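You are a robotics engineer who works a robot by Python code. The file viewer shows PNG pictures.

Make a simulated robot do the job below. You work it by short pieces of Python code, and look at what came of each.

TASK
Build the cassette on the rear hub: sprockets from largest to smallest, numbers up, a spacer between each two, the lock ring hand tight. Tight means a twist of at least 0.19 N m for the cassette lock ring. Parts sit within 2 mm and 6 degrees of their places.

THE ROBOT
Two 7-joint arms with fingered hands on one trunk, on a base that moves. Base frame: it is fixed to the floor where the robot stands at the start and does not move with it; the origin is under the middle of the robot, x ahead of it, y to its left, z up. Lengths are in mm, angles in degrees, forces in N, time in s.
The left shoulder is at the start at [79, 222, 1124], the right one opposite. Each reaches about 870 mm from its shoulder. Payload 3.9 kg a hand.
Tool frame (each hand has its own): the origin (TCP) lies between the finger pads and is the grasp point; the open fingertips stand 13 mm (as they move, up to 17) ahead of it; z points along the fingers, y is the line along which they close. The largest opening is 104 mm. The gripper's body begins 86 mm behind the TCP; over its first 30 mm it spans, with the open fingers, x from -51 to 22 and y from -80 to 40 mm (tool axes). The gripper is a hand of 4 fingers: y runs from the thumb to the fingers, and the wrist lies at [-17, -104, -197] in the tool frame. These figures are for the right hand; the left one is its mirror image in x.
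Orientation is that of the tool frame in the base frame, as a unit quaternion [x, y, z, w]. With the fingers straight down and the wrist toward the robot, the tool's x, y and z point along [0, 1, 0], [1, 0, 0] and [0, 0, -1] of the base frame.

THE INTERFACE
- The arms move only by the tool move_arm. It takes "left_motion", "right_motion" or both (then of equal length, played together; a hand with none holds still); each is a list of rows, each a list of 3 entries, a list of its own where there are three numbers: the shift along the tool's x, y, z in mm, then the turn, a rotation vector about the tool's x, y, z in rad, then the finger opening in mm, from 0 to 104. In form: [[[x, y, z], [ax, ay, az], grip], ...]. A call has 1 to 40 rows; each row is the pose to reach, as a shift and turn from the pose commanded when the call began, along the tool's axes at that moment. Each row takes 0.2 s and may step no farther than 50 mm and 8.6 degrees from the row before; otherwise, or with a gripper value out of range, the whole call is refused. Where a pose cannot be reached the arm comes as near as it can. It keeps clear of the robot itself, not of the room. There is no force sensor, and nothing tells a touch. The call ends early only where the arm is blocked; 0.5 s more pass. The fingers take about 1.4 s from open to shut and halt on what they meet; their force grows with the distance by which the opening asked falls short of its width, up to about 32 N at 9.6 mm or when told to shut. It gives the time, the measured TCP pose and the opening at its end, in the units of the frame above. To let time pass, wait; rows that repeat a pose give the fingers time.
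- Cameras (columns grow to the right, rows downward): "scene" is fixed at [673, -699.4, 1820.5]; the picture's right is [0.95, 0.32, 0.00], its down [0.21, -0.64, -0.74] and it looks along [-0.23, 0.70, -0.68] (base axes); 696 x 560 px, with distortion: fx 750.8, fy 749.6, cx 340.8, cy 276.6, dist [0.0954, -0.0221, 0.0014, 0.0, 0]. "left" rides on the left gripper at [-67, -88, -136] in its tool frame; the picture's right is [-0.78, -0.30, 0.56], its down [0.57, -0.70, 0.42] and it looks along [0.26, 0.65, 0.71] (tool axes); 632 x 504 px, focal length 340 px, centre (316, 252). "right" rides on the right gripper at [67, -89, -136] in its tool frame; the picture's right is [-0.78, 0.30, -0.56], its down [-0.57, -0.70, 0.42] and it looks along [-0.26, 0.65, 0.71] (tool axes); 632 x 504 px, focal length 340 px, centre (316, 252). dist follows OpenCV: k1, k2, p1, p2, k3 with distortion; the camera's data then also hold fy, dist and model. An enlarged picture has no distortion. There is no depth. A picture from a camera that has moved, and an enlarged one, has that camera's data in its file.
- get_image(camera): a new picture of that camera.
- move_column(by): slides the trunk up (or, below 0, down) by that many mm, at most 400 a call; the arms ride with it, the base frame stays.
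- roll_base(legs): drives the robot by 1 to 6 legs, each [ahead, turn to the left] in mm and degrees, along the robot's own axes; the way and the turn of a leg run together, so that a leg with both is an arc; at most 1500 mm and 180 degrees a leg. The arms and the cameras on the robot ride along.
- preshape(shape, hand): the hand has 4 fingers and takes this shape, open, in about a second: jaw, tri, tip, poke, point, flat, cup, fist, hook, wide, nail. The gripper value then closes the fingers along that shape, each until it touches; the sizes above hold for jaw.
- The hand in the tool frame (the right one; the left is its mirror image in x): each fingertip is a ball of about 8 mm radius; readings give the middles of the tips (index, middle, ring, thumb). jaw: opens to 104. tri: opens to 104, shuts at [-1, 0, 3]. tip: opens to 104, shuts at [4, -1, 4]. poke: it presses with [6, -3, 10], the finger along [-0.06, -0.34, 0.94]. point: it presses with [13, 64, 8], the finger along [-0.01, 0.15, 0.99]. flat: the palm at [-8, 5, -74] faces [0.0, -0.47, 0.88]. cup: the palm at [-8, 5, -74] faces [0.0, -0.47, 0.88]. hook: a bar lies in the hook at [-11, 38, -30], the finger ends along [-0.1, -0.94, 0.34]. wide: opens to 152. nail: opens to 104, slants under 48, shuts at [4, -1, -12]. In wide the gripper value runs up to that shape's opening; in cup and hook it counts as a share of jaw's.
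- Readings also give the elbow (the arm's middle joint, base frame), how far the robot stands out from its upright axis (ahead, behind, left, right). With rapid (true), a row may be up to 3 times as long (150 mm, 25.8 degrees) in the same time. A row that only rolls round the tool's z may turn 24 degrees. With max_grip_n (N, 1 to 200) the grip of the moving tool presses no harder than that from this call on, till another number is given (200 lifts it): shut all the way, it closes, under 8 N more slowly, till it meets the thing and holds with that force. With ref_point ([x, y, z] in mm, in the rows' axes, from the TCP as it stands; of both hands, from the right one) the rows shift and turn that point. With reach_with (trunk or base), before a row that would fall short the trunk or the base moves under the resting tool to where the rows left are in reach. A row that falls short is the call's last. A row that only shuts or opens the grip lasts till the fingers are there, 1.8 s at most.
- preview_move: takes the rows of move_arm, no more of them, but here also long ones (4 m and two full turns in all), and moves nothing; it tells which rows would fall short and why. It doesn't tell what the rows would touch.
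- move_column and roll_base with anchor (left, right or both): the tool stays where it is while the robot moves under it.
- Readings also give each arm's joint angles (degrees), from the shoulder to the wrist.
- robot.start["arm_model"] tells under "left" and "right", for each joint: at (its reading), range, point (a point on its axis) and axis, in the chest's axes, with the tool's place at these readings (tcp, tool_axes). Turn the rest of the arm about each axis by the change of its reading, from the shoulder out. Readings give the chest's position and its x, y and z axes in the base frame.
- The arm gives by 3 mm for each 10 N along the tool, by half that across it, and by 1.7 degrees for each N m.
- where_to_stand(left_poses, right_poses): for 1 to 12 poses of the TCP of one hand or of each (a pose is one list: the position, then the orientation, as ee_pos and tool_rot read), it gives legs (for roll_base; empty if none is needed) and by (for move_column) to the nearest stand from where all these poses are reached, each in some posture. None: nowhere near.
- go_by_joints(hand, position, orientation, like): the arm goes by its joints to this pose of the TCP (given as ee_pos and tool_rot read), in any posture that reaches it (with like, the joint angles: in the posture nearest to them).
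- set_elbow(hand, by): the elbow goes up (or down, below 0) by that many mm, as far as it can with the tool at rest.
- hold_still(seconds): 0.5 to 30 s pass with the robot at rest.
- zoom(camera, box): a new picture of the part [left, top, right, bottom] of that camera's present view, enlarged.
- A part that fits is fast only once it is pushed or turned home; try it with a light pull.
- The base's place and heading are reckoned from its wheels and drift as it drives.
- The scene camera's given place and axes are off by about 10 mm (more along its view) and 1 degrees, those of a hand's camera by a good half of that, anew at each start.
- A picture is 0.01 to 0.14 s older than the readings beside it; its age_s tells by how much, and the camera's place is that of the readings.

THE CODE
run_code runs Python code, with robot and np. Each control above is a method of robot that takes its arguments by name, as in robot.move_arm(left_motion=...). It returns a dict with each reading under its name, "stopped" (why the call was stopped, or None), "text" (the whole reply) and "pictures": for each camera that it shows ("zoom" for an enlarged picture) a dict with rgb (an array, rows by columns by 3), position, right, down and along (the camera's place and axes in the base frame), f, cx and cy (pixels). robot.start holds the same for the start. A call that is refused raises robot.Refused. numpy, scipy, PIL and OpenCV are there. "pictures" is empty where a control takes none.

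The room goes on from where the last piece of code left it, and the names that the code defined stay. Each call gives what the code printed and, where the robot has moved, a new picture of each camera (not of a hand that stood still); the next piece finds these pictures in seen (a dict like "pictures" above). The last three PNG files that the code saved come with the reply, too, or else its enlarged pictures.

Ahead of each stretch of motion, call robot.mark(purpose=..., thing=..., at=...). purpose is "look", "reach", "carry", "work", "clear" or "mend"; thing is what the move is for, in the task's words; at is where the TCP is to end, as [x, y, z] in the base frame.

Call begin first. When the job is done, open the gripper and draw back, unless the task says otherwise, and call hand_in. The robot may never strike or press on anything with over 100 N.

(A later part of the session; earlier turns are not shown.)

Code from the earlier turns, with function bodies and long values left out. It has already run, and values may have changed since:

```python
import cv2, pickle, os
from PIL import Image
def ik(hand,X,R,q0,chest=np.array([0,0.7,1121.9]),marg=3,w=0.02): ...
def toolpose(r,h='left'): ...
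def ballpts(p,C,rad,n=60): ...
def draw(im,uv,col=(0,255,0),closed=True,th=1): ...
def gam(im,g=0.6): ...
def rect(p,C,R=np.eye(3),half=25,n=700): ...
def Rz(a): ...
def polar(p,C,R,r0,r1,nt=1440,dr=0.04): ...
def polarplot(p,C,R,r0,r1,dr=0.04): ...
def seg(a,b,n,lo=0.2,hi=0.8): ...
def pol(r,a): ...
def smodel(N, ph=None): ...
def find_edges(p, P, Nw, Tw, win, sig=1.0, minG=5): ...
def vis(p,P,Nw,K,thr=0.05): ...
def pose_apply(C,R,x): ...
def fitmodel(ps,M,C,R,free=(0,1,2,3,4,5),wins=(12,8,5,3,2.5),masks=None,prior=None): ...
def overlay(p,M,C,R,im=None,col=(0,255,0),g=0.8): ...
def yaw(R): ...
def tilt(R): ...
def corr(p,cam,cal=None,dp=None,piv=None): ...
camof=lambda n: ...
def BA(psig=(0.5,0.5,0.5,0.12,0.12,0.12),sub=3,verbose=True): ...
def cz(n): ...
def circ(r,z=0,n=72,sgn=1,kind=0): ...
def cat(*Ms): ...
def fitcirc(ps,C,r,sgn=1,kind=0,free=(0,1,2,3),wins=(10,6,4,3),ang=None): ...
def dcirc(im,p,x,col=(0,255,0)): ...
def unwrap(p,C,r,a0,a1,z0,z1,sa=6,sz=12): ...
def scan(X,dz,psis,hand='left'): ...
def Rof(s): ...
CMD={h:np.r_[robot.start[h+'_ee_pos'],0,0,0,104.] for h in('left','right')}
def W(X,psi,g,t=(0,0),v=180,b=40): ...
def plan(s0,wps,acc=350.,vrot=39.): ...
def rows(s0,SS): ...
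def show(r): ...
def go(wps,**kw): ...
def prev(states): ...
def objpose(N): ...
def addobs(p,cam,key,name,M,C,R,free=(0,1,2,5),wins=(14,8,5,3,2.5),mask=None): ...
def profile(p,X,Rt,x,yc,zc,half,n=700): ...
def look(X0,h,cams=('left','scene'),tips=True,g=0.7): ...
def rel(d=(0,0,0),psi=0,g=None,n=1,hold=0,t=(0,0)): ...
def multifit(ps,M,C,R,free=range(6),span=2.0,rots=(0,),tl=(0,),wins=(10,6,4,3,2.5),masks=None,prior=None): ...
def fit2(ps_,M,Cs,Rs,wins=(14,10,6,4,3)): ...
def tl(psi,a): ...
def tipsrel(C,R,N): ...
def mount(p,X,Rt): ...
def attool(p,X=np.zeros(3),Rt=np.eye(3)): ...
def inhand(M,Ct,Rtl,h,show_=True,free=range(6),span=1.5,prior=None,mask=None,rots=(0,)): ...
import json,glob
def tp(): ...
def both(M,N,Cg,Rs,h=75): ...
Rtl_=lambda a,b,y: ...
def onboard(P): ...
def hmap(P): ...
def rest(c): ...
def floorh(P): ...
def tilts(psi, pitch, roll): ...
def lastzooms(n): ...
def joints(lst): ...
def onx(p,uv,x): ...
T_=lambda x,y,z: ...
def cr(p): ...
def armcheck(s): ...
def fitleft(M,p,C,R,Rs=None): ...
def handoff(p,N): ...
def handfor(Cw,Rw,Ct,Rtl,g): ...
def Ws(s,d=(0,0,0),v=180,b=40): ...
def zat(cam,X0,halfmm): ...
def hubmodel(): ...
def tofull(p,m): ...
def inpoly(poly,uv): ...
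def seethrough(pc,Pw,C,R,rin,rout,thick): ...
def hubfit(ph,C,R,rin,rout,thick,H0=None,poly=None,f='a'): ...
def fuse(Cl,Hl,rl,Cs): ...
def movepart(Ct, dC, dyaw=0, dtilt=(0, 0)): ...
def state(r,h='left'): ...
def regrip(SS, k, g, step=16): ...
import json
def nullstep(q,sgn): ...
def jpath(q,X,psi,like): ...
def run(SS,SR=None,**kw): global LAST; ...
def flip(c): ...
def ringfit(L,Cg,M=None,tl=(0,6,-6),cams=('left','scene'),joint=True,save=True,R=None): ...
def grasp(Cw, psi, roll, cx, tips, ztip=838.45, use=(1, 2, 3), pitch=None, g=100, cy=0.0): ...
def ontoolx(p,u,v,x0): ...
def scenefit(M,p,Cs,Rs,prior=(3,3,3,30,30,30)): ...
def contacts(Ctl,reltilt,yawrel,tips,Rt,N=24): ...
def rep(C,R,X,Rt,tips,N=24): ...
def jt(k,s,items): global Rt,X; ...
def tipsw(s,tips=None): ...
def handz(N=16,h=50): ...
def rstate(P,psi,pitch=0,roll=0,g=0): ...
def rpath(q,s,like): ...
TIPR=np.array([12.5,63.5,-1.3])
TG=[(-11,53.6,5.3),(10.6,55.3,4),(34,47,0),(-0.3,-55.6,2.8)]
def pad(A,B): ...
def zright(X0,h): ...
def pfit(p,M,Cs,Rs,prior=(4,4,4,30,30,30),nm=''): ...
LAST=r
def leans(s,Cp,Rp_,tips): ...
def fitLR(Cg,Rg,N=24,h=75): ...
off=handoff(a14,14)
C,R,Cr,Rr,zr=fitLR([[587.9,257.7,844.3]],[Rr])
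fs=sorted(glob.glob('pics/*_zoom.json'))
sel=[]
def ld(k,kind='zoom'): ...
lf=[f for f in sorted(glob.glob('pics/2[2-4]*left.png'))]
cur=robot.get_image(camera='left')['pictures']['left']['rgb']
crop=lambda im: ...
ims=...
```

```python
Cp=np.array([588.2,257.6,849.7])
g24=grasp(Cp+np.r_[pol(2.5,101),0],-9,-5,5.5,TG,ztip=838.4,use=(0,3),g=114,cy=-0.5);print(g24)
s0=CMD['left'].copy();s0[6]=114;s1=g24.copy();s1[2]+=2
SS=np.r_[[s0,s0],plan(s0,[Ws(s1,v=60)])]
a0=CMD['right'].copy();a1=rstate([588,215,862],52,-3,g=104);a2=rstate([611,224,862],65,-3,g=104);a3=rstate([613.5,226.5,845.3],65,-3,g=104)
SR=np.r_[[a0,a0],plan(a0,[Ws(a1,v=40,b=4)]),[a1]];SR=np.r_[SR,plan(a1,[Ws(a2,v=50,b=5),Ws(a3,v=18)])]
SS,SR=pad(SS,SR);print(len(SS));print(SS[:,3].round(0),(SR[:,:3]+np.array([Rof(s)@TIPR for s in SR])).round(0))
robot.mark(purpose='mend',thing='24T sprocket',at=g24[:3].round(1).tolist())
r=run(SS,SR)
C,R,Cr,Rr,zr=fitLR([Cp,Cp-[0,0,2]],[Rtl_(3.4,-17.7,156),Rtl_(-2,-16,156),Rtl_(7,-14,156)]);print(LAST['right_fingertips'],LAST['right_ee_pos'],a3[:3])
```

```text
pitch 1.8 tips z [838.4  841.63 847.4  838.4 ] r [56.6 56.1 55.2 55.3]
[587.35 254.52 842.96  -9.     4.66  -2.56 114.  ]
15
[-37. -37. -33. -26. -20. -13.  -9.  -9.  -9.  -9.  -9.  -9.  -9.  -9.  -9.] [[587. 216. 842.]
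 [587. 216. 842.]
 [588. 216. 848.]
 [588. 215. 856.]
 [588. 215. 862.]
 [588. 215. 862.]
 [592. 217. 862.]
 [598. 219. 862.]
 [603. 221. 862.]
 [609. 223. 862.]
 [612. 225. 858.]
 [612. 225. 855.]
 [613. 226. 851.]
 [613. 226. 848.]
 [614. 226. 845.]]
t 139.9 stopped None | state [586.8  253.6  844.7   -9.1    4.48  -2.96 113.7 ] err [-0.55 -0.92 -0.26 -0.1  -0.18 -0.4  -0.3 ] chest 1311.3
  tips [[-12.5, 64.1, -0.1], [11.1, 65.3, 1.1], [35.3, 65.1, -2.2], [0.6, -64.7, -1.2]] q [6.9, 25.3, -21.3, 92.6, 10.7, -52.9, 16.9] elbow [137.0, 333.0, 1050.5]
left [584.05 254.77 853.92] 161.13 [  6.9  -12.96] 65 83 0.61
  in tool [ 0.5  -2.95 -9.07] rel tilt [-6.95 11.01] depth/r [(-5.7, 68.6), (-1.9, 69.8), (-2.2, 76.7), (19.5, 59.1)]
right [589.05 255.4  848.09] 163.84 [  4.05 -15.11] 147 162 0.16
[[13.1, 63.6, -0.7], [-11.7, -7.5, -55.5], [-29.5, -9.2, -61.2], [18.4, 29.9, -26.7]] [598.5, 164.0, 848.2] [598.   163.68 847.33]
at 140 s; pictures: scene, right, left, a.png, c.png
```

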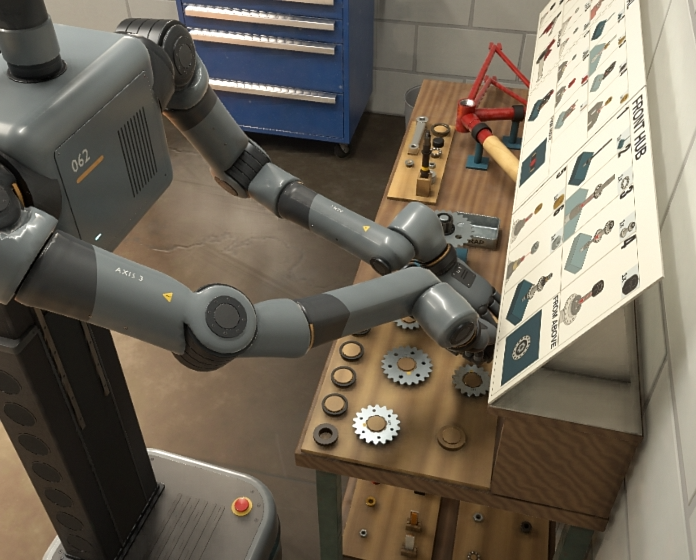

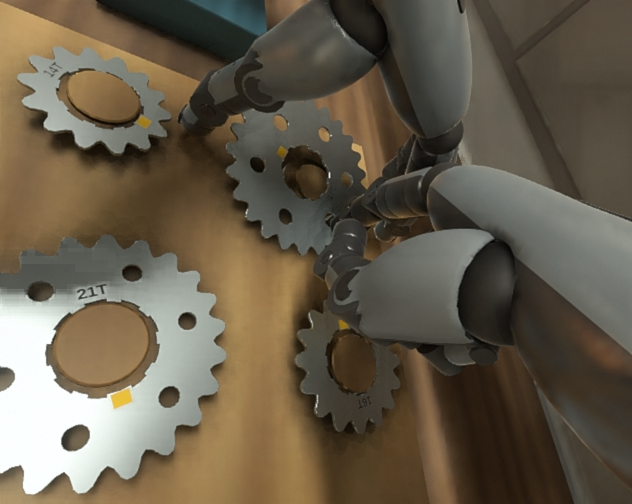

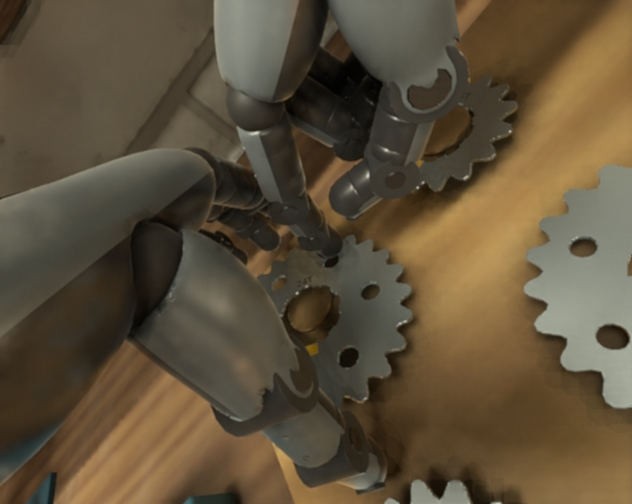

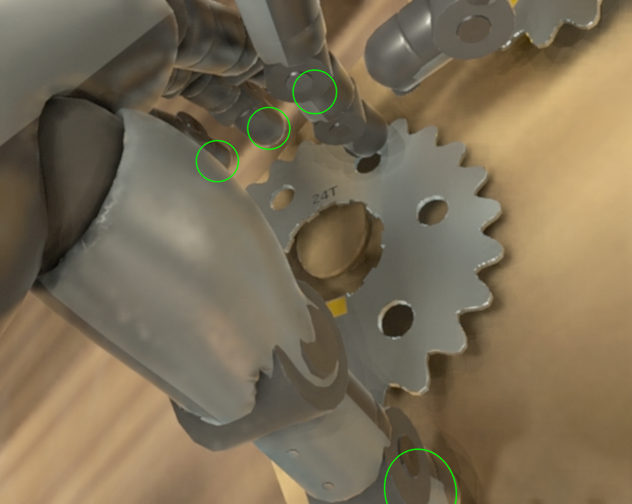

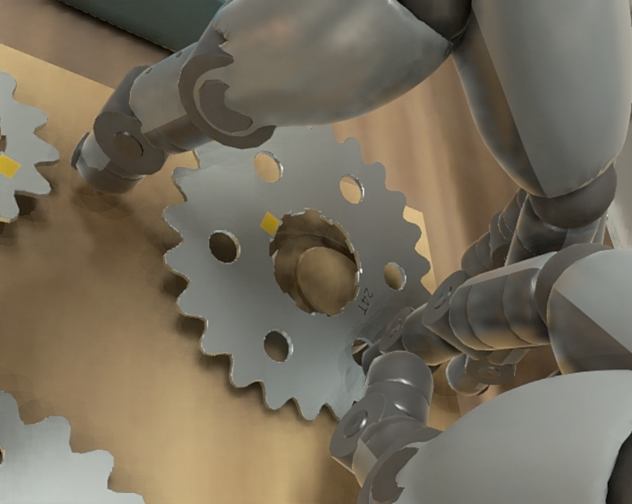

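```python
C,R,Cr,Rr,zr=fitLR([Cr-[1.0,0,0.5]],[Rr])
a21=zat('left',objpose(21)[0],55);off=handoff(a21,21)
TG3=[(-11.6,52,4.2),(10.8,53,3.8),(33.5,45,0),(0,-57.5,2.3)]
for psi in (-3,0,3):
    for roll in (-3,-7):
        s=grasp(C+np.r_[pol(2.5,105),0],psi,roll,5.5,TG3,ztip=838.1,use=(0,3),g=114,cy=-1.5);print(psi,roll,leans(s,C,R,TG3))
```

```text
left [587.65 254.37 847.43] 163.92 [  3.55 -15.01] 110 121 0.19
  in tool [ 0.11  0.42 -2.46] rel tilt [-9.51  8.02] depth/r [(-8.7, 64.4), (-3.8, 65.8), (-3.0, 73.6), (10.4, 64.3)]
right [589.09 255.43 848.07] 163.83 [  4.03 -15.1 ] 150 162 0.19
seen [504.79 146.22 840.13] 294.5388594667507 [0.23 0.32] 48 48 hand offset [-0.36  0.58  0.88]
pitch 1.3 tips z [838.1  839.69 844.49 838.12] r [56.2 54.8 54.1 56.2]
-3 -3 [(1.2, 55.6, 9.0), (5.4, 54.6, 4.4), (7.2, 54.4, -1.5), (12.4, 56.2, -4.5)]
pitch 1.75 tips z [838.14 841.29 847.59 838.1 ] r [56.3 54.8 53.8 56.2]
-3 -7 [(1.2, 55.6, 8.2), (3.8, 54.5, 5.2), (4.1, 54.3, 0.9), (12.5, 56.2, -5.3)]
pitch 1.3 tips z [838.1  839.69 844.49 838.12] r [56.2 54.8 54.1 56.2]
0 -3 [(1.9, 55.7, 8.3), (6.1, 54.7, 3.6), (7.9, 54.4, -2.3), (11.7, 56.2, -3.7)]
pitch 1.75 tips z [838.14 841.29 847.59 838.1 ] r [56.3 54.8 53.8 56.2]
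0 -7 [(1.9, 55.7, 7.5), (4.6, 54.6, 4.4), (4.8, 54.3, 0.1), (11.7, 56.2, -4.5)]
pitch 1.3 tips z [838.1  839.69 844.49 838.12] r [56.2 54.8 54.1 56.2]
3 -3 [(2.6, 55.8, 7.6), (6.9, 54.7, 2.8), (8.6, 54.4, -3.1), (10.9, 56.3, -2.9)]
pitch 1.75 tips z [838.14 841.29 847.59 838.1 ] r [56.3 54.8 53.8 56.2]
3 -7 [(2.5, 55.8, 6.8), (5.3, 54.7, 3.6), (5.5, 54.4, -0.6), (10.9, 56.2, -3.7)]
at 140 s; pictures: a.png, c.png
```

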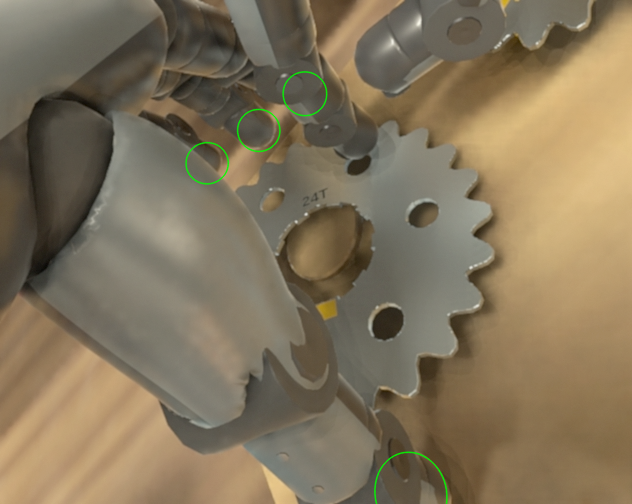

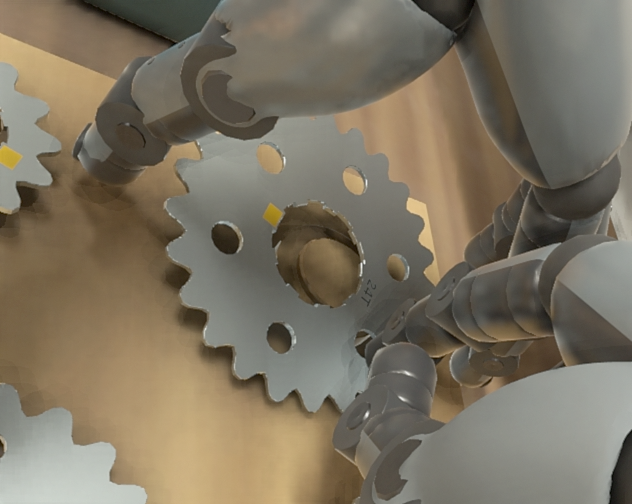

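```python
Cn=C+[0,0,1.5];Rn=Rtl_(3.55*1.33,-15.0*1.33,163.9)
g24=grasp(Cn+np.r_[pol(3.2,104),0],-1,-5,6.0,TG3,ztip=837.9,use=(0,3),g=114,cy=-1.5);print(leans(g24,Cn,Rn,TG3))
a4=CMD['right'].copy();a4[2]-=2.0
SS=plan(CMD['left'],[Ws(g24,v=30)]);SS=np.r_[SS,[g24]];SR=plan(CMD['right'],[Ws(a4,v=8)]);SS,SR=pad(SS,SR)
robot.mark(purpose='reach',thing='24T sprocket',at=g24[:3].round(1).tolist())
r=run(SS,SR)
r=run(np.array([np.r_[g24[:6],80]]*3),max_grip_n=14)
C,R,Cr,Rr,zr=fitLR([Cn,Cn-[0,0,1.5]],[Rn,Rtl_(0,-18,164),Rtl_(3.5,-15,164)]);print(LAST['right_fingertips'],LAST['right_ee_pos'])
```

```text
pitch 1.5 tips z [837.9  840.28 845.83 837.94] r [56.4 54.8 53.8 56.2]
[(0.9, 55.8, 10.9), (6.1, 54.7, 5.3), (9.2, 54.0, -2.1), (14.2, 56.1, -4.7)]
t 141.1 stopped None | state [587.8  251.3  841.    -0.81   5.1   -1.58 113.7 ] err [-0.47  0.11 -0.73  0.19  0.12  0.01 -0.3 ] chest 1312.7
  tips [[-12.5, 64.1, -0.1], [11.1, 65.3, 1.1], [35.3, 65.1, -2.2], [0.6, -64.7, -1.2]] q [7.2, 20.7, -20.6, 90.5, 1.8, -55.9, 25.3] elbow [135.5, 312.8, 1043.6]
t 142.8 stopped None | state [587.2  248.9  846.5   -1.14   4.93  -2.08  85.4 ] err [-1.07 -2.29  4.77 -0.14 -0.05 -0.49  5.4 ] chest 1313.1
  tips [[-11.3, 43.6, 3.8], [10.6, 49.9, 4.6], [33.9, 46.1, 1.0], [-0.8, -52.9, 2.2]] q [7.1, 20.8, -20.6, 91.1, 1.8, -55.9, 25.2] elbow [135.5, 312.8, 1043.6]
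left [590.31 254.08 848.15] 164.4 [  4.12 -13.78] 63 81 0.49
  in tool [ 3.47  2.2  -6.07] rel tilt [-8.85  6.32] depth/r [(2.8, 45.0), (6.3, 49.0), (6.8, 53.5), (13.5, 54.2)]
right [590.03 254.   848.85] 165.87 [12.08 -8.91] 122 135 0.28
[[13.2, 64.0, 0.0], [-11.7, -7.5, -55.5], [-29.5, -9.2, -61.2], [18.4, 29.9, -26.7]] [598.5, 163.3, 847.5]
at 143 s; pictures: scene, right, left, a.png, c.png
```

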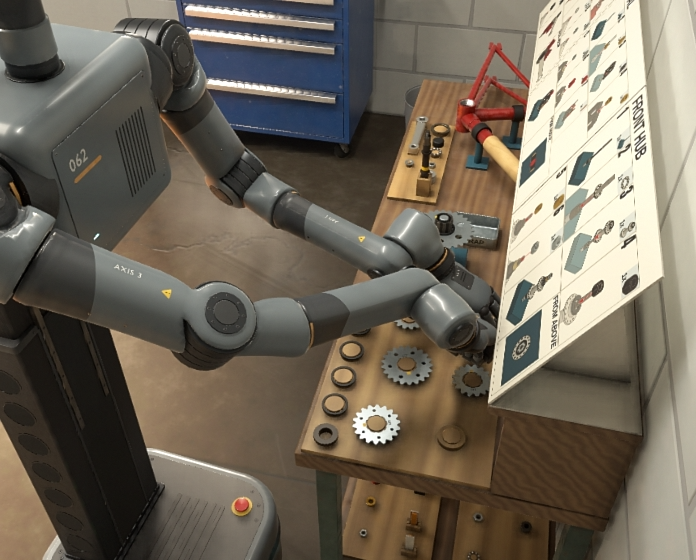

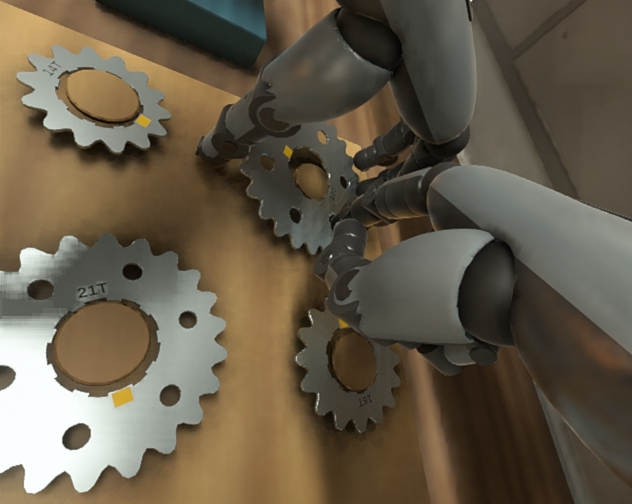

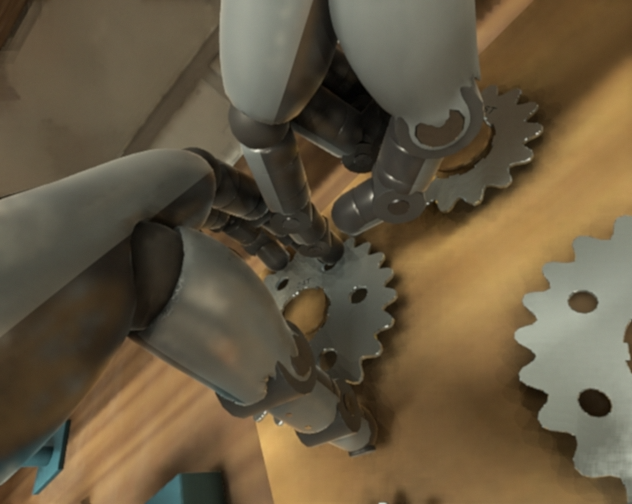

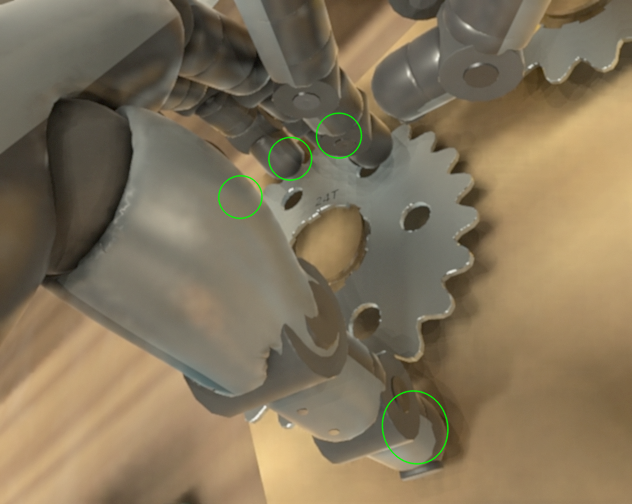

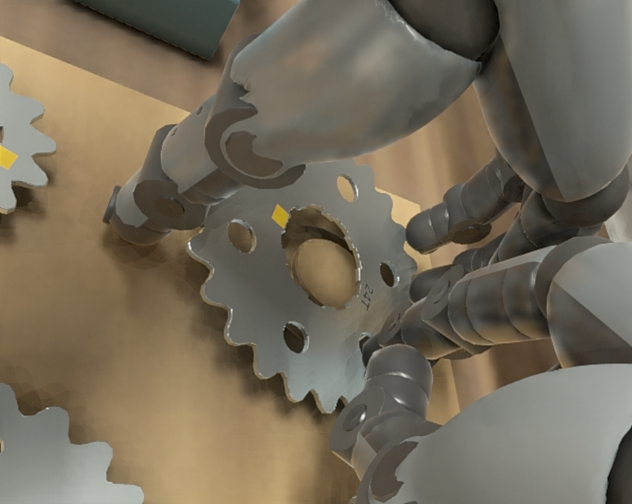

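```python
robot.mark(purpose='mend',thing='24T sprocket',at=[586,258,878])
s0=CMD['left'].copy();s1=s0.copy();s1[2]+=5;s1[6]=112
s2=np.r_[586,258,880,-12,tilts(-12,1.5,-8),112]
s3=s1.copy();s3[2]+=22
SS=np.r_[[s1,s1,s1],plan(s1,[Ws(s3,v=60,b=10),Ws(s2,v=60)])]
a0=CMD['right'].copy();a1=rstate([613,225,864],65,-3,g=104);a2=rstate([590,196,860],65,0,g=104)
SR=np.r_[[a0]*3,plan(a0,[Ws(a1,v=25,b=4),Ws(a2,v=60)])]
SS,SR=pad(SS,SR);print(len(SS))
r=run(SS,SR)
C,R,Cr,Rr,zr=fitLR([[589,254,843]],[Rtl_(-9,-2,165),Rtl_(-7,-5,165),Rtl_(-8,2,165)])
```

```text
11
t 145.4 stopped None | state [586.4  257.3  879.9  -11.96   7.49  -3.23 113.1 ] err [ 0.4  -0.7  -0.1   0.04 -0.02 -0.1   1.1 ] chest 1312.7
  tips [[-13.0, 61.9, 1.1], [10.6, 64.3, 1.2], [35.8, 64.4, -2.1], [-0.5, -64.3, -0.4]] q [7.3, 27.4, -20.8, 98.3, 11.8, -58.5, 13.8] elbow [137.0, 345.4, 1054.1]
left [592.51 255.56 841.6 ] 160.4 [-6.27  0.11] 172 176 0.19
  in tool [-6.39  5.8  38.06] rel tilt [ 6.76 -4.56] depth/r [(-31.3, 59.8), (-33.8, 62.6), (-40.1, 72.3), (-44.3, 66.8)]
right [595.   257.09 842.81] 160.17 [-6.3  -0.18] 166 180 0.17
at 145 s; pictures: scene, right, left, a.png, c.png
```

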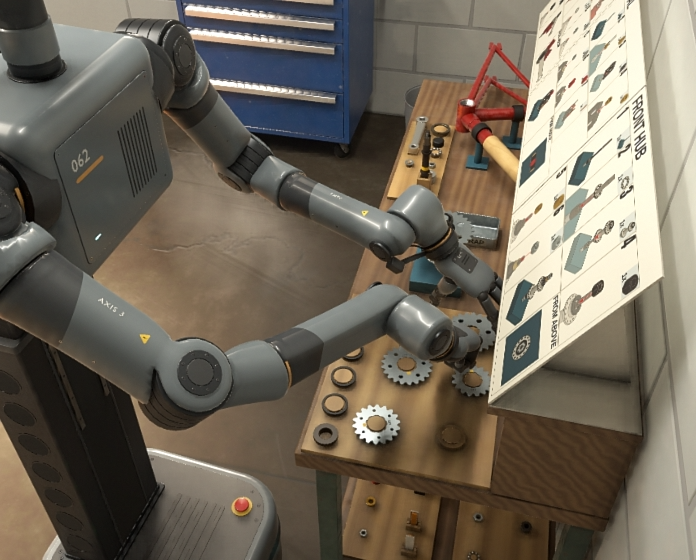

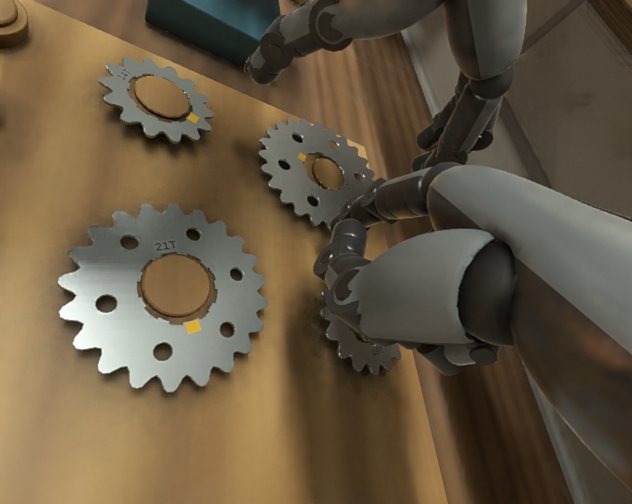

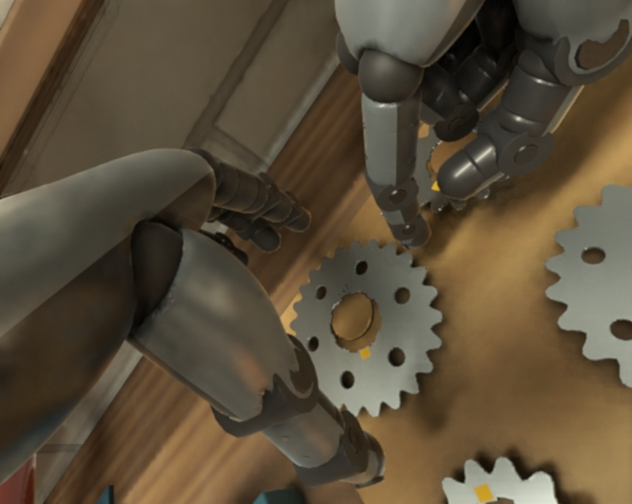

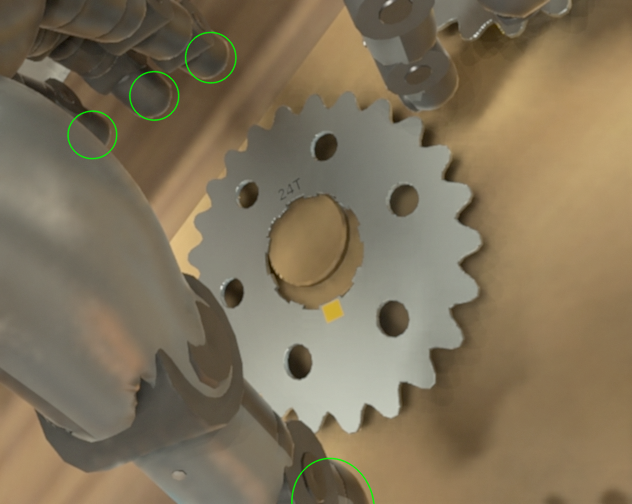

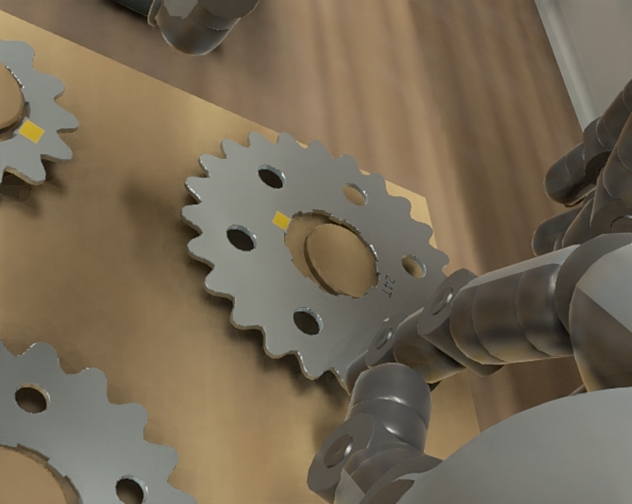

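```python
b1=rstate([591,195.5,839.0],65,-1,g=104);b2=rstate([591.7,214.5,840.0],65,-1,g=104)
SR=plan(CMD['right'],[Ws(b1,v=50,b=2),Ws(b2,v=14)])
def runR(SR,**kw):
    global LAST
    args=dict(right_motion=rows(CMD['right'],SR));pv=robot.preview_move(**args)['text']
    if not pv.startswith('every row is in reach'): raise RuntimeError(pv)
    r=robot.move_arm(**args,**kw);LAST=r
    if r['stopped'] or 'out of reach' in r['text']: print(r['text']);raise RuntimeError('stopped')
    CMD['right']=SR[-1].copy();print('t',r['time_s'],'right err',state(r,'right')-CMD['right'],r['right_fingertips'][0]);return r
r=runR(SR)
C,R,Cr,Rr,zr=fitLR([[593,266,843],[593,262,843],[593,258,844]],[Rtl_(-4,8,160),Rtl_(-4,12,160),Rtl_(-4,8,166)])
```

```text
t 147.5 right err [-0.09  1.05  0.39  0.04  0.06 -0.   -8.  ] [12.7, 63.0, 0.2]
left [595.17 269.43 841.15] 160.99 [-2.12 10.17] 141 149 0.21
  in tool [ 7.54  5.48 40.46] rel tilt [17.27 -2.62] depth/r [(-28.7, 65.8), (-35.6, 61.2), (-46.4, 62.7), (-39.7, 70.9)]
right [597.45 269.26 841.53] 160.92 [-1.99 10.18] 163 172 0.17
at 148 s; pictures: scene, right, a.png, c.png
```

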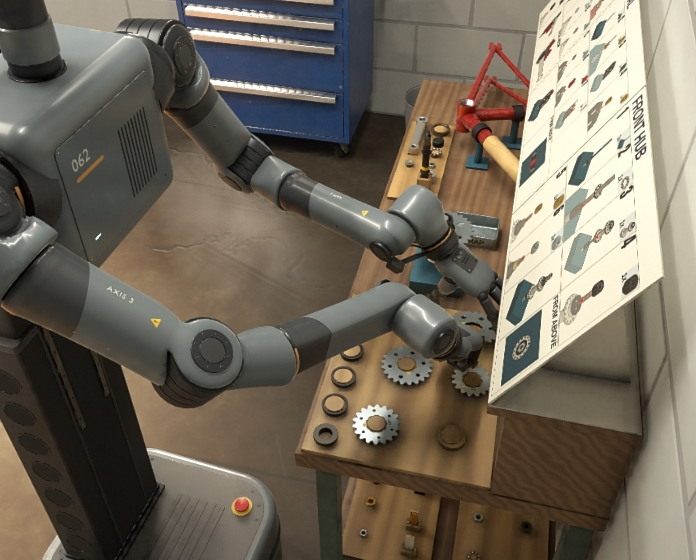

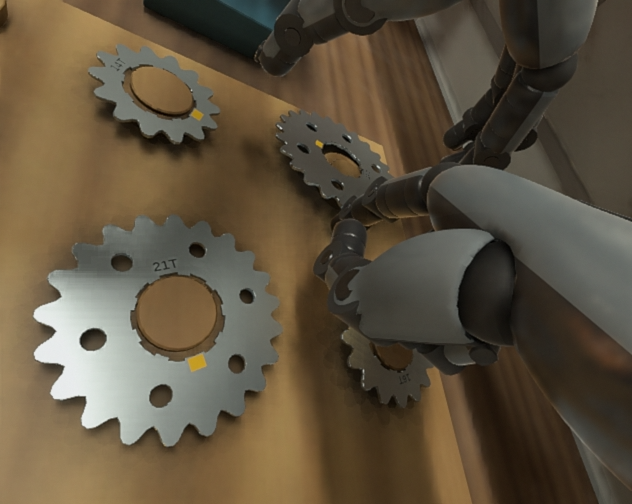

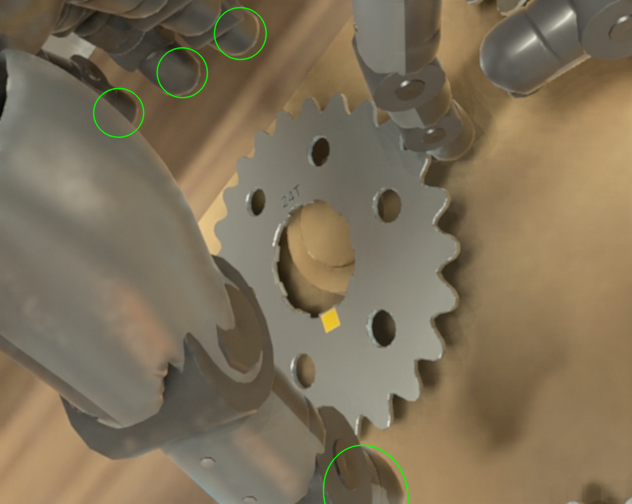

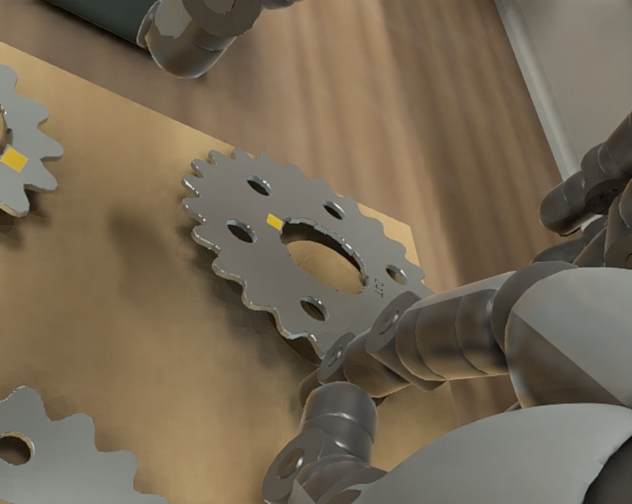

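```python
b1=rstate([592,207.5,842],65,0,g=104);b2=rstate([593,209,861],65,1,g=104);b3=rstate([595.3,225.5,860],65,2,g=104);b4=rstate([595.3,225.5,845.6],65,2,g=104)
SR=plan(CMD['right'],[Ws(b1,v=40,b=3),Ws(b2,v=50,b=4),Ws(b3,v=50,b=3),Ws(b4,v=15)]);print(len(SR))
robot.mark(purpose='work',thing='24T sprocket',at=b4[:3].round(0).tolist())
r=runR(SR)
C,R,Cr,Rr,zr=fitLR([[595.3,267,853.5],[595.3,267.5,851]],[Rtl_(-4,-21,161),Rtl_(-3,-16,161),Rtl_(-8,-19,161)])
```

```text
9
t 149.8 right err [   0.07   -1.14    0.02    0.04   -0.03   -0.14 -103.8 ] [12.7, 63.0, 0.2]
left [595.13 267.83 851.46] 159.38 [ -7.06 -16.7 ] 137 144 0.21
  in tool [ 7.42  6.07 30.04] rel tilt [-10.07  -1.89] depth/r [(-30.2, 58.8), (-25.9, 59.7), (-24.7, 68.0), (-33.7, 69.3)]
right [596.54 268.92 852.25] 159.18 [ -7.13 -16.81] 173 176 0.13
at 150 s; pictures: scene, right, a.png, c.png
```

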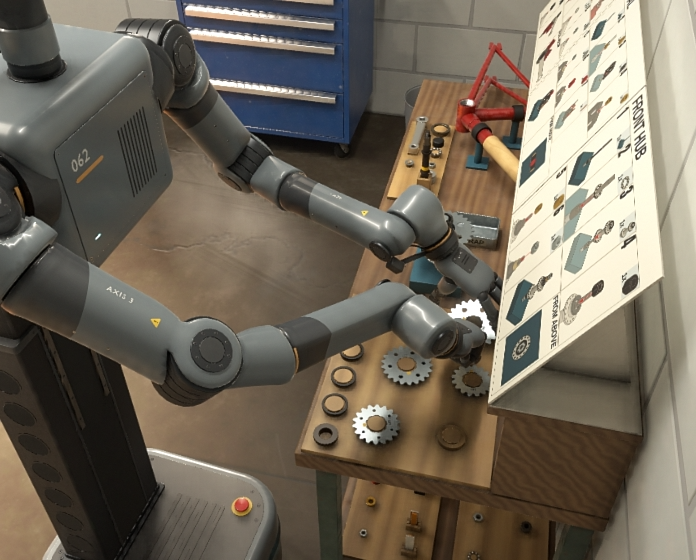

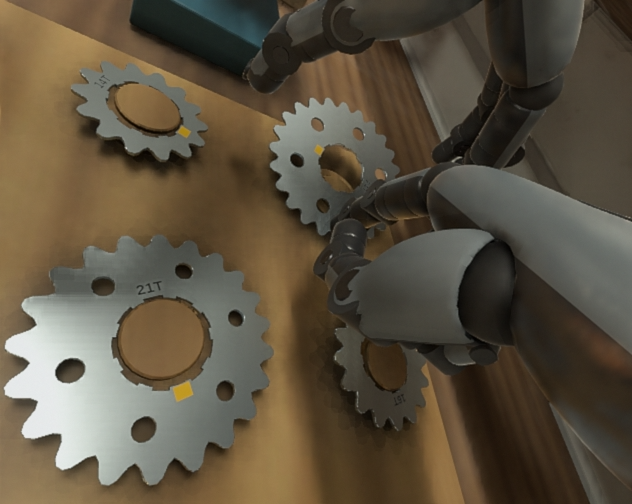

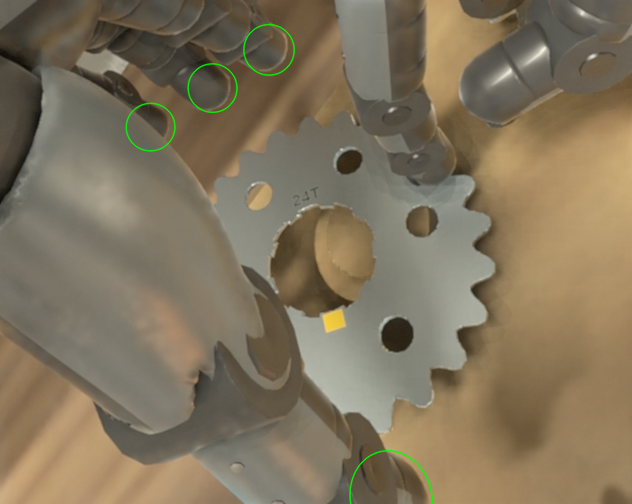

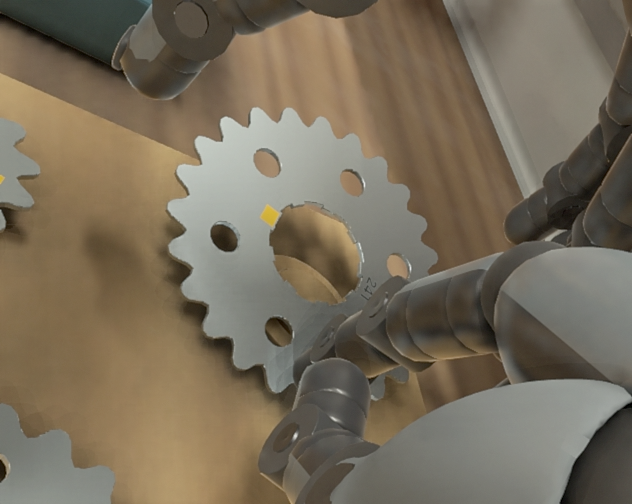

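```python
Cn=C+[-0.1,-0.3,1.2];Rn=Rtl_(-7.06*1.15,-16.7*1.15,159.4)
TG4=[(-11.6,52.5,4.2),(10.8,53,3.8),(33.5,45.5,0),(0,-57,2.3)]
for psi in (-25,-29):
    for roll in (-10,-13):
        s=grasp(Cn+np.r_[pol(3.8,67),0],psi,roll,6.0,TG4,ztip=838.2,use=(0,3),g=114,cy=-1.0);print(psi,roll,leans(s,Cn,Rn,TG4))
g24=grasp(Cn+np.r_[pol(3.8,67),0],-28,-11,6.0,TG4,ztip=838.2,use=(0,3),g=114,cy=-1.0);print(g24,leans(g24,Cn,Rn,TG4))
print('open tips',leans(g24,Cn,Rn,LAST['left_fingertips']))
a4=CMD['right'].copy();a4[2]-=0.8
s1=g24.copy();s1[2]+=30
SS=plan(CMD['left'],[Ws(s1,v=70,b=8),Ws(g24,v=50)]);SR=plan(CMD['right'],[Ws(a4,v=5)]);SS,SR=pad(SS,SR)
robot.mark(purpose='reach',thing='24T sprocket',at=g24[:3].round(1).tolist())
r=run(SS,SR)
C,R,Cr,Rr,zr=fitLR([Cn,Cn-[0,0,1.2]],[Rn,R]);print('closed would be',leans(CMD['left'],C,R,TG4))
```

```text
pitch 2.05 tips z [838.21 842.51 849.93 838.2 ] r [56.4 54.3 53.3 56.2]
-25 -10 [(8.0, 56.5, 6.1), (11.8, 54.3, 2.0), (12.7, 53.8, -3.1), (13.5, 56.3, -1.4)]
pitch 2.35 tips z [838.2  843.65 852.15 838.21] r [56.4 54.2 52.9 56.2]
-25 -13 [(8.0, 56.5, 5.4), (10.6, 54.2, 2.4), (10.4, 53.8, -1.3), (13.4, 56.3, -2.1)]
pitch 2.05 tips z [838.21 842.51 849.93 838.2 ] r [56.4 54.3 53.3 56.2]
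-29 -10 [(6.7, 56.5, 7.4), (10.4, 54.3, 3.4), (11.5, 53.8, -1.8), (14.9, 56.2, -2.8)]
pitch 2.35 tips z [838.2  843.65 852.15 838.21] r [56.4 54.2 52.9 56.2]
-29 -13 [(6.7, 56.5, 6.7), (9.3, 54.2, 3.9), (9.2, 53.8, -0.1), (14.8, 56.2, -3.5)]
pitch 2.15 tips z [838.21 842.89 850.67 838.2 ] r [56.4 54.3 53.2 56.2]
[594.28 264.7  842.58 -28.     8.7   -7.06 114.  ] [(7.0, 56.5, 6.9), (10.4, 54.3, 3.2), (11.0, 53.8, -1.6), (14.5, 56.2, -2.7)]
open tips [(3.1, 65.4, 6.6), (7.0, 65.3, 3.3), (8.0, 71.7, -0.5), (12.3, 63.7, -2.8)]
t 151.3 stopped None | state [594.2  265.8  842.7  -28.05   8.82  -6.89 113.4 ] err [-0.08  1.1   0.12 -0.05  0.12  0.17 -0.6 ] chest 1312.2
  tips [[-12.9, 62.4, -0.6], [10.6, 64.3, 1.2], [35.8, 64.4, -2.1], [0.1, -65.2, -1.2]] q [9.4, 32.9, -24.6, 91.8, 25.4, -47.1, -4.0] elbow [145.8, 366.3, 1069.4]
left [594.44 267.55 851.44] 159.41 [ -6.87 -16.59] 104 108 0.27
  in tool [ 4.24 -0.91 -8.24] rel tilt [-7.14  3.62] depth/r [(1.4, 66.0), (6.0, 65.9), (5.9, 72.6), (10.5, 64.0)]
right [596.69 269.37 851.83] 159.04 [ -7.2  -16.45] 171 176 0.2
closed would be [(6.8, 56.6, 5.8), (9.2, 54.8, 3.1), (8.7, 54.8, -0.4), (13.6, 55.6, -3.1)]
at 151 s; pictures: scene, left, a.png, c.png
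```

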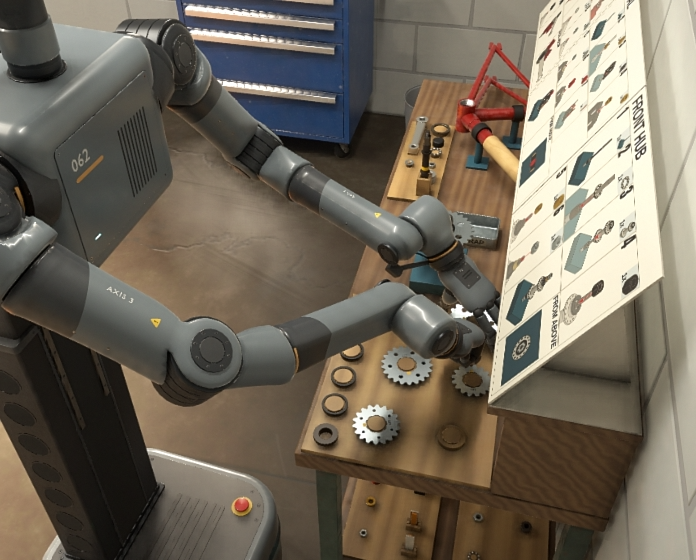

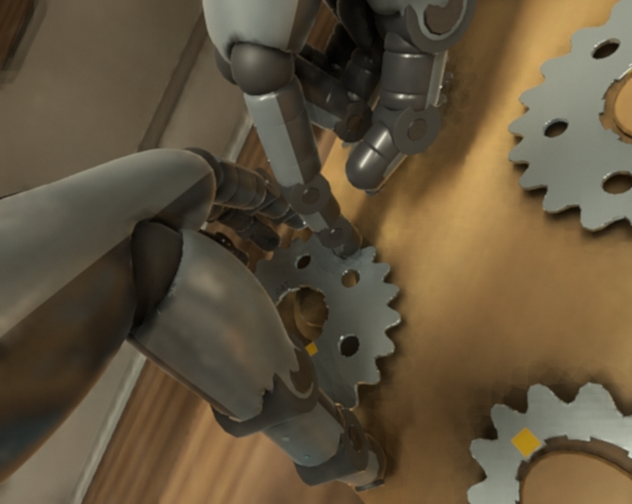

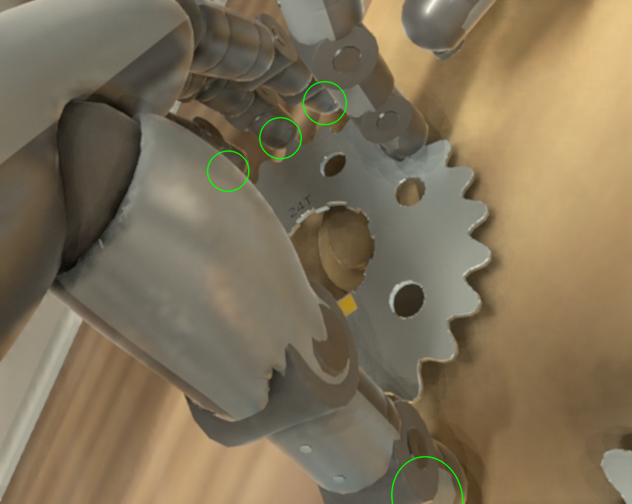

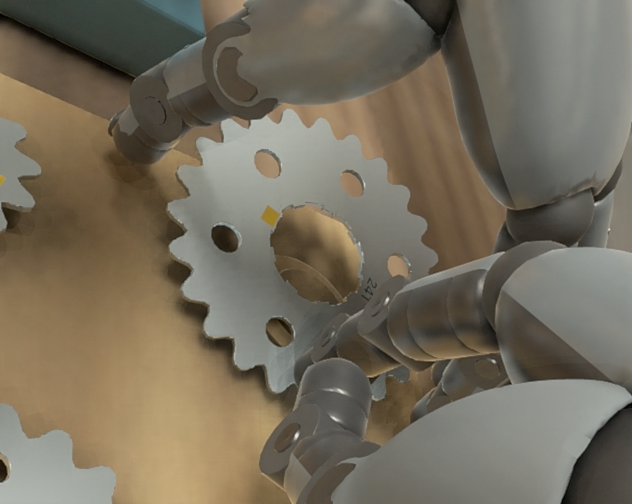

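```python
s=CMD['left'].copy();s[:3]+=Rof(s)@np.array([-1.5,0,0.3]);s[6]=104
r=run(np.array([s,s]+[np.r_[s[:6],80]]*3),max_grip_n=14)
C,R,Cr,Rr,zr=fitLR([C,C+[-2,1,0]],[R,Rtl_(-4,-17,159.4),Rtl_(-10,-14,159.4)]);print(LAST['right_fingertips'],LAST['right_ee_pos'])
```

```text
t 153.3 stopped None | state [592.1  264.2  842.6  -28.05   8.82  -6.89  91.8 ] err [-1.53  0.76  0.6  -0.05  0.12  0.17 11.8 ] chest 1312.1
  tips [[-12.3, 55.2, 3.8], [11.0, 52.7, 3.9], [34.0, 47.9, 0.1], [0.9, -53.7, 3.2]] q [9.1, 32.9, -24.6, 92.0, 25.3, -47.1, -4.0] elbow [142.7, 368.6, 1073.3]
left [597.64 266.93 850.81] 156.54 [-10.27 -16.62] 95 109 0.38
  in tool [ 6.55  2.18 -7.63] rel tilt [-8.84  0.63] depth/r [(7.8, 56.9), (11.5, 50.7), (11.4, 52.7), (10.4, 56.2)]
right [598.45 268.75 852.34] 156.26 [-10.44 -16.64] 145 158 0.21
[[12.3, 61.7, 0.1], [-11.7, -7.5, -55.5], [-29.5, -9.2, -61.2], [18.4, 29.9, -26.7]] [579.5, 161.5, 842.3]
at 153 s; pictures: scene, right, left, a.png, c.png
```

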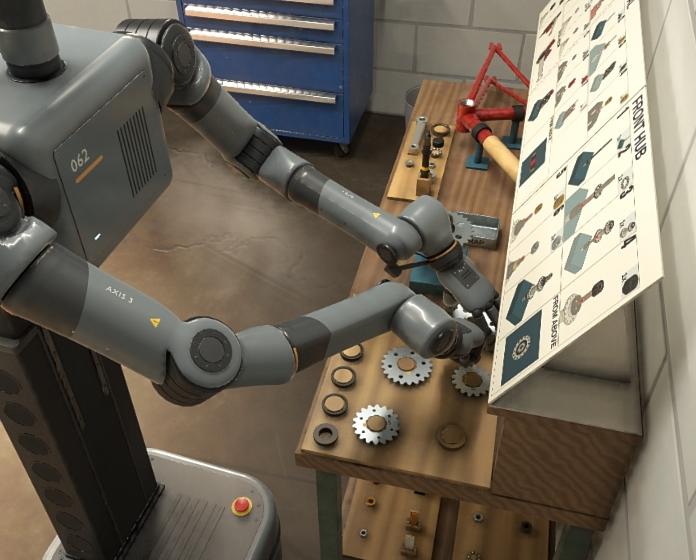

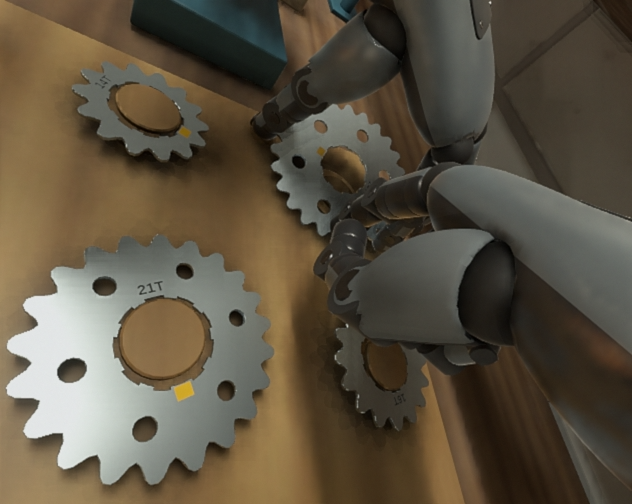

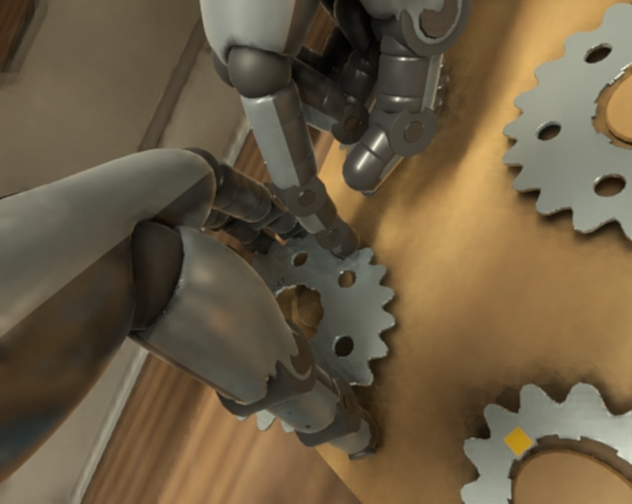

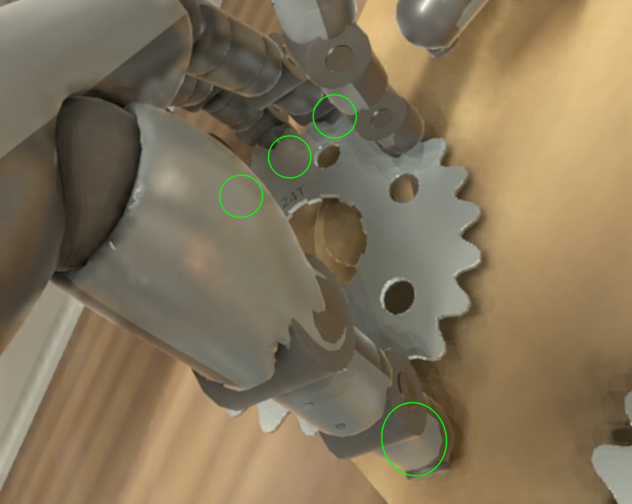

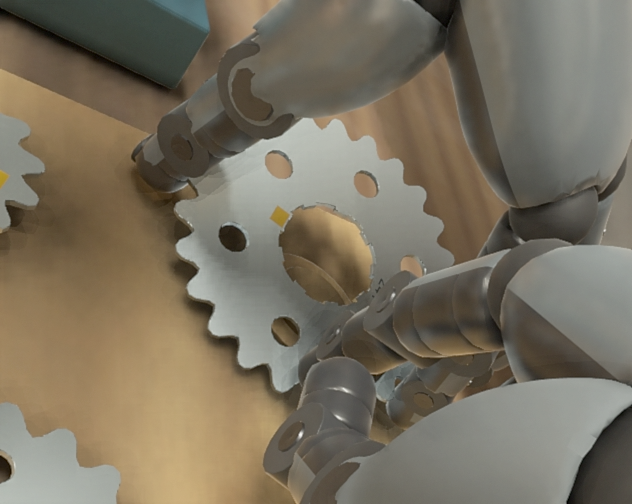

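```python
b1=rstate([592,214,860],65,2,g=104);b2=rstate([570,165,885],60,0,g=104)
robot.mark(purpose='clear',thing='24T sprocket',at=b2[:3].round(0).tolist())
r=runR(plan(CMD['right'],[Ws(b1,v=40,b=8),Ws(b2,v=100)]))
C,R,Cr,Rr,zr=fitLR([C],[R,Rtl_(-13,-14,156.5),Rtl_(-10,-12,156.5)]);print(LAST['left_fingertips'],LAST['left_ee_pos'])
```

```text
t 155.1 right err [   0.42   -0.06    0.4    -0.13    0.05   -0.25 -104.  ] [12.8, 63.0, -0.4]
left [596.34 266.79 852.25] 156.79 [ -9.21 -16.15] 99 115 0.36
  in tool [ 6.09  1.16 -9.23] rel tilt [-8.03  1.38] depth/r [(9.0, 57.9), (12.4, 51.9), (12.7, 54.4), (12.9, 55.0)]
right [599.73 268.79 852.34] 156.4 [ -9.9  -15.54] 151 158 0.26
[[-12.3, 55.2, 3.8], [11.0, 52.7, 3.9], [33.9, 48.6, 0.8], [0.9, -53.7, 3.2]] [593.3, 263.5, 843.3]
at 155 s; pictures: scene, right, a.png, c.png
```

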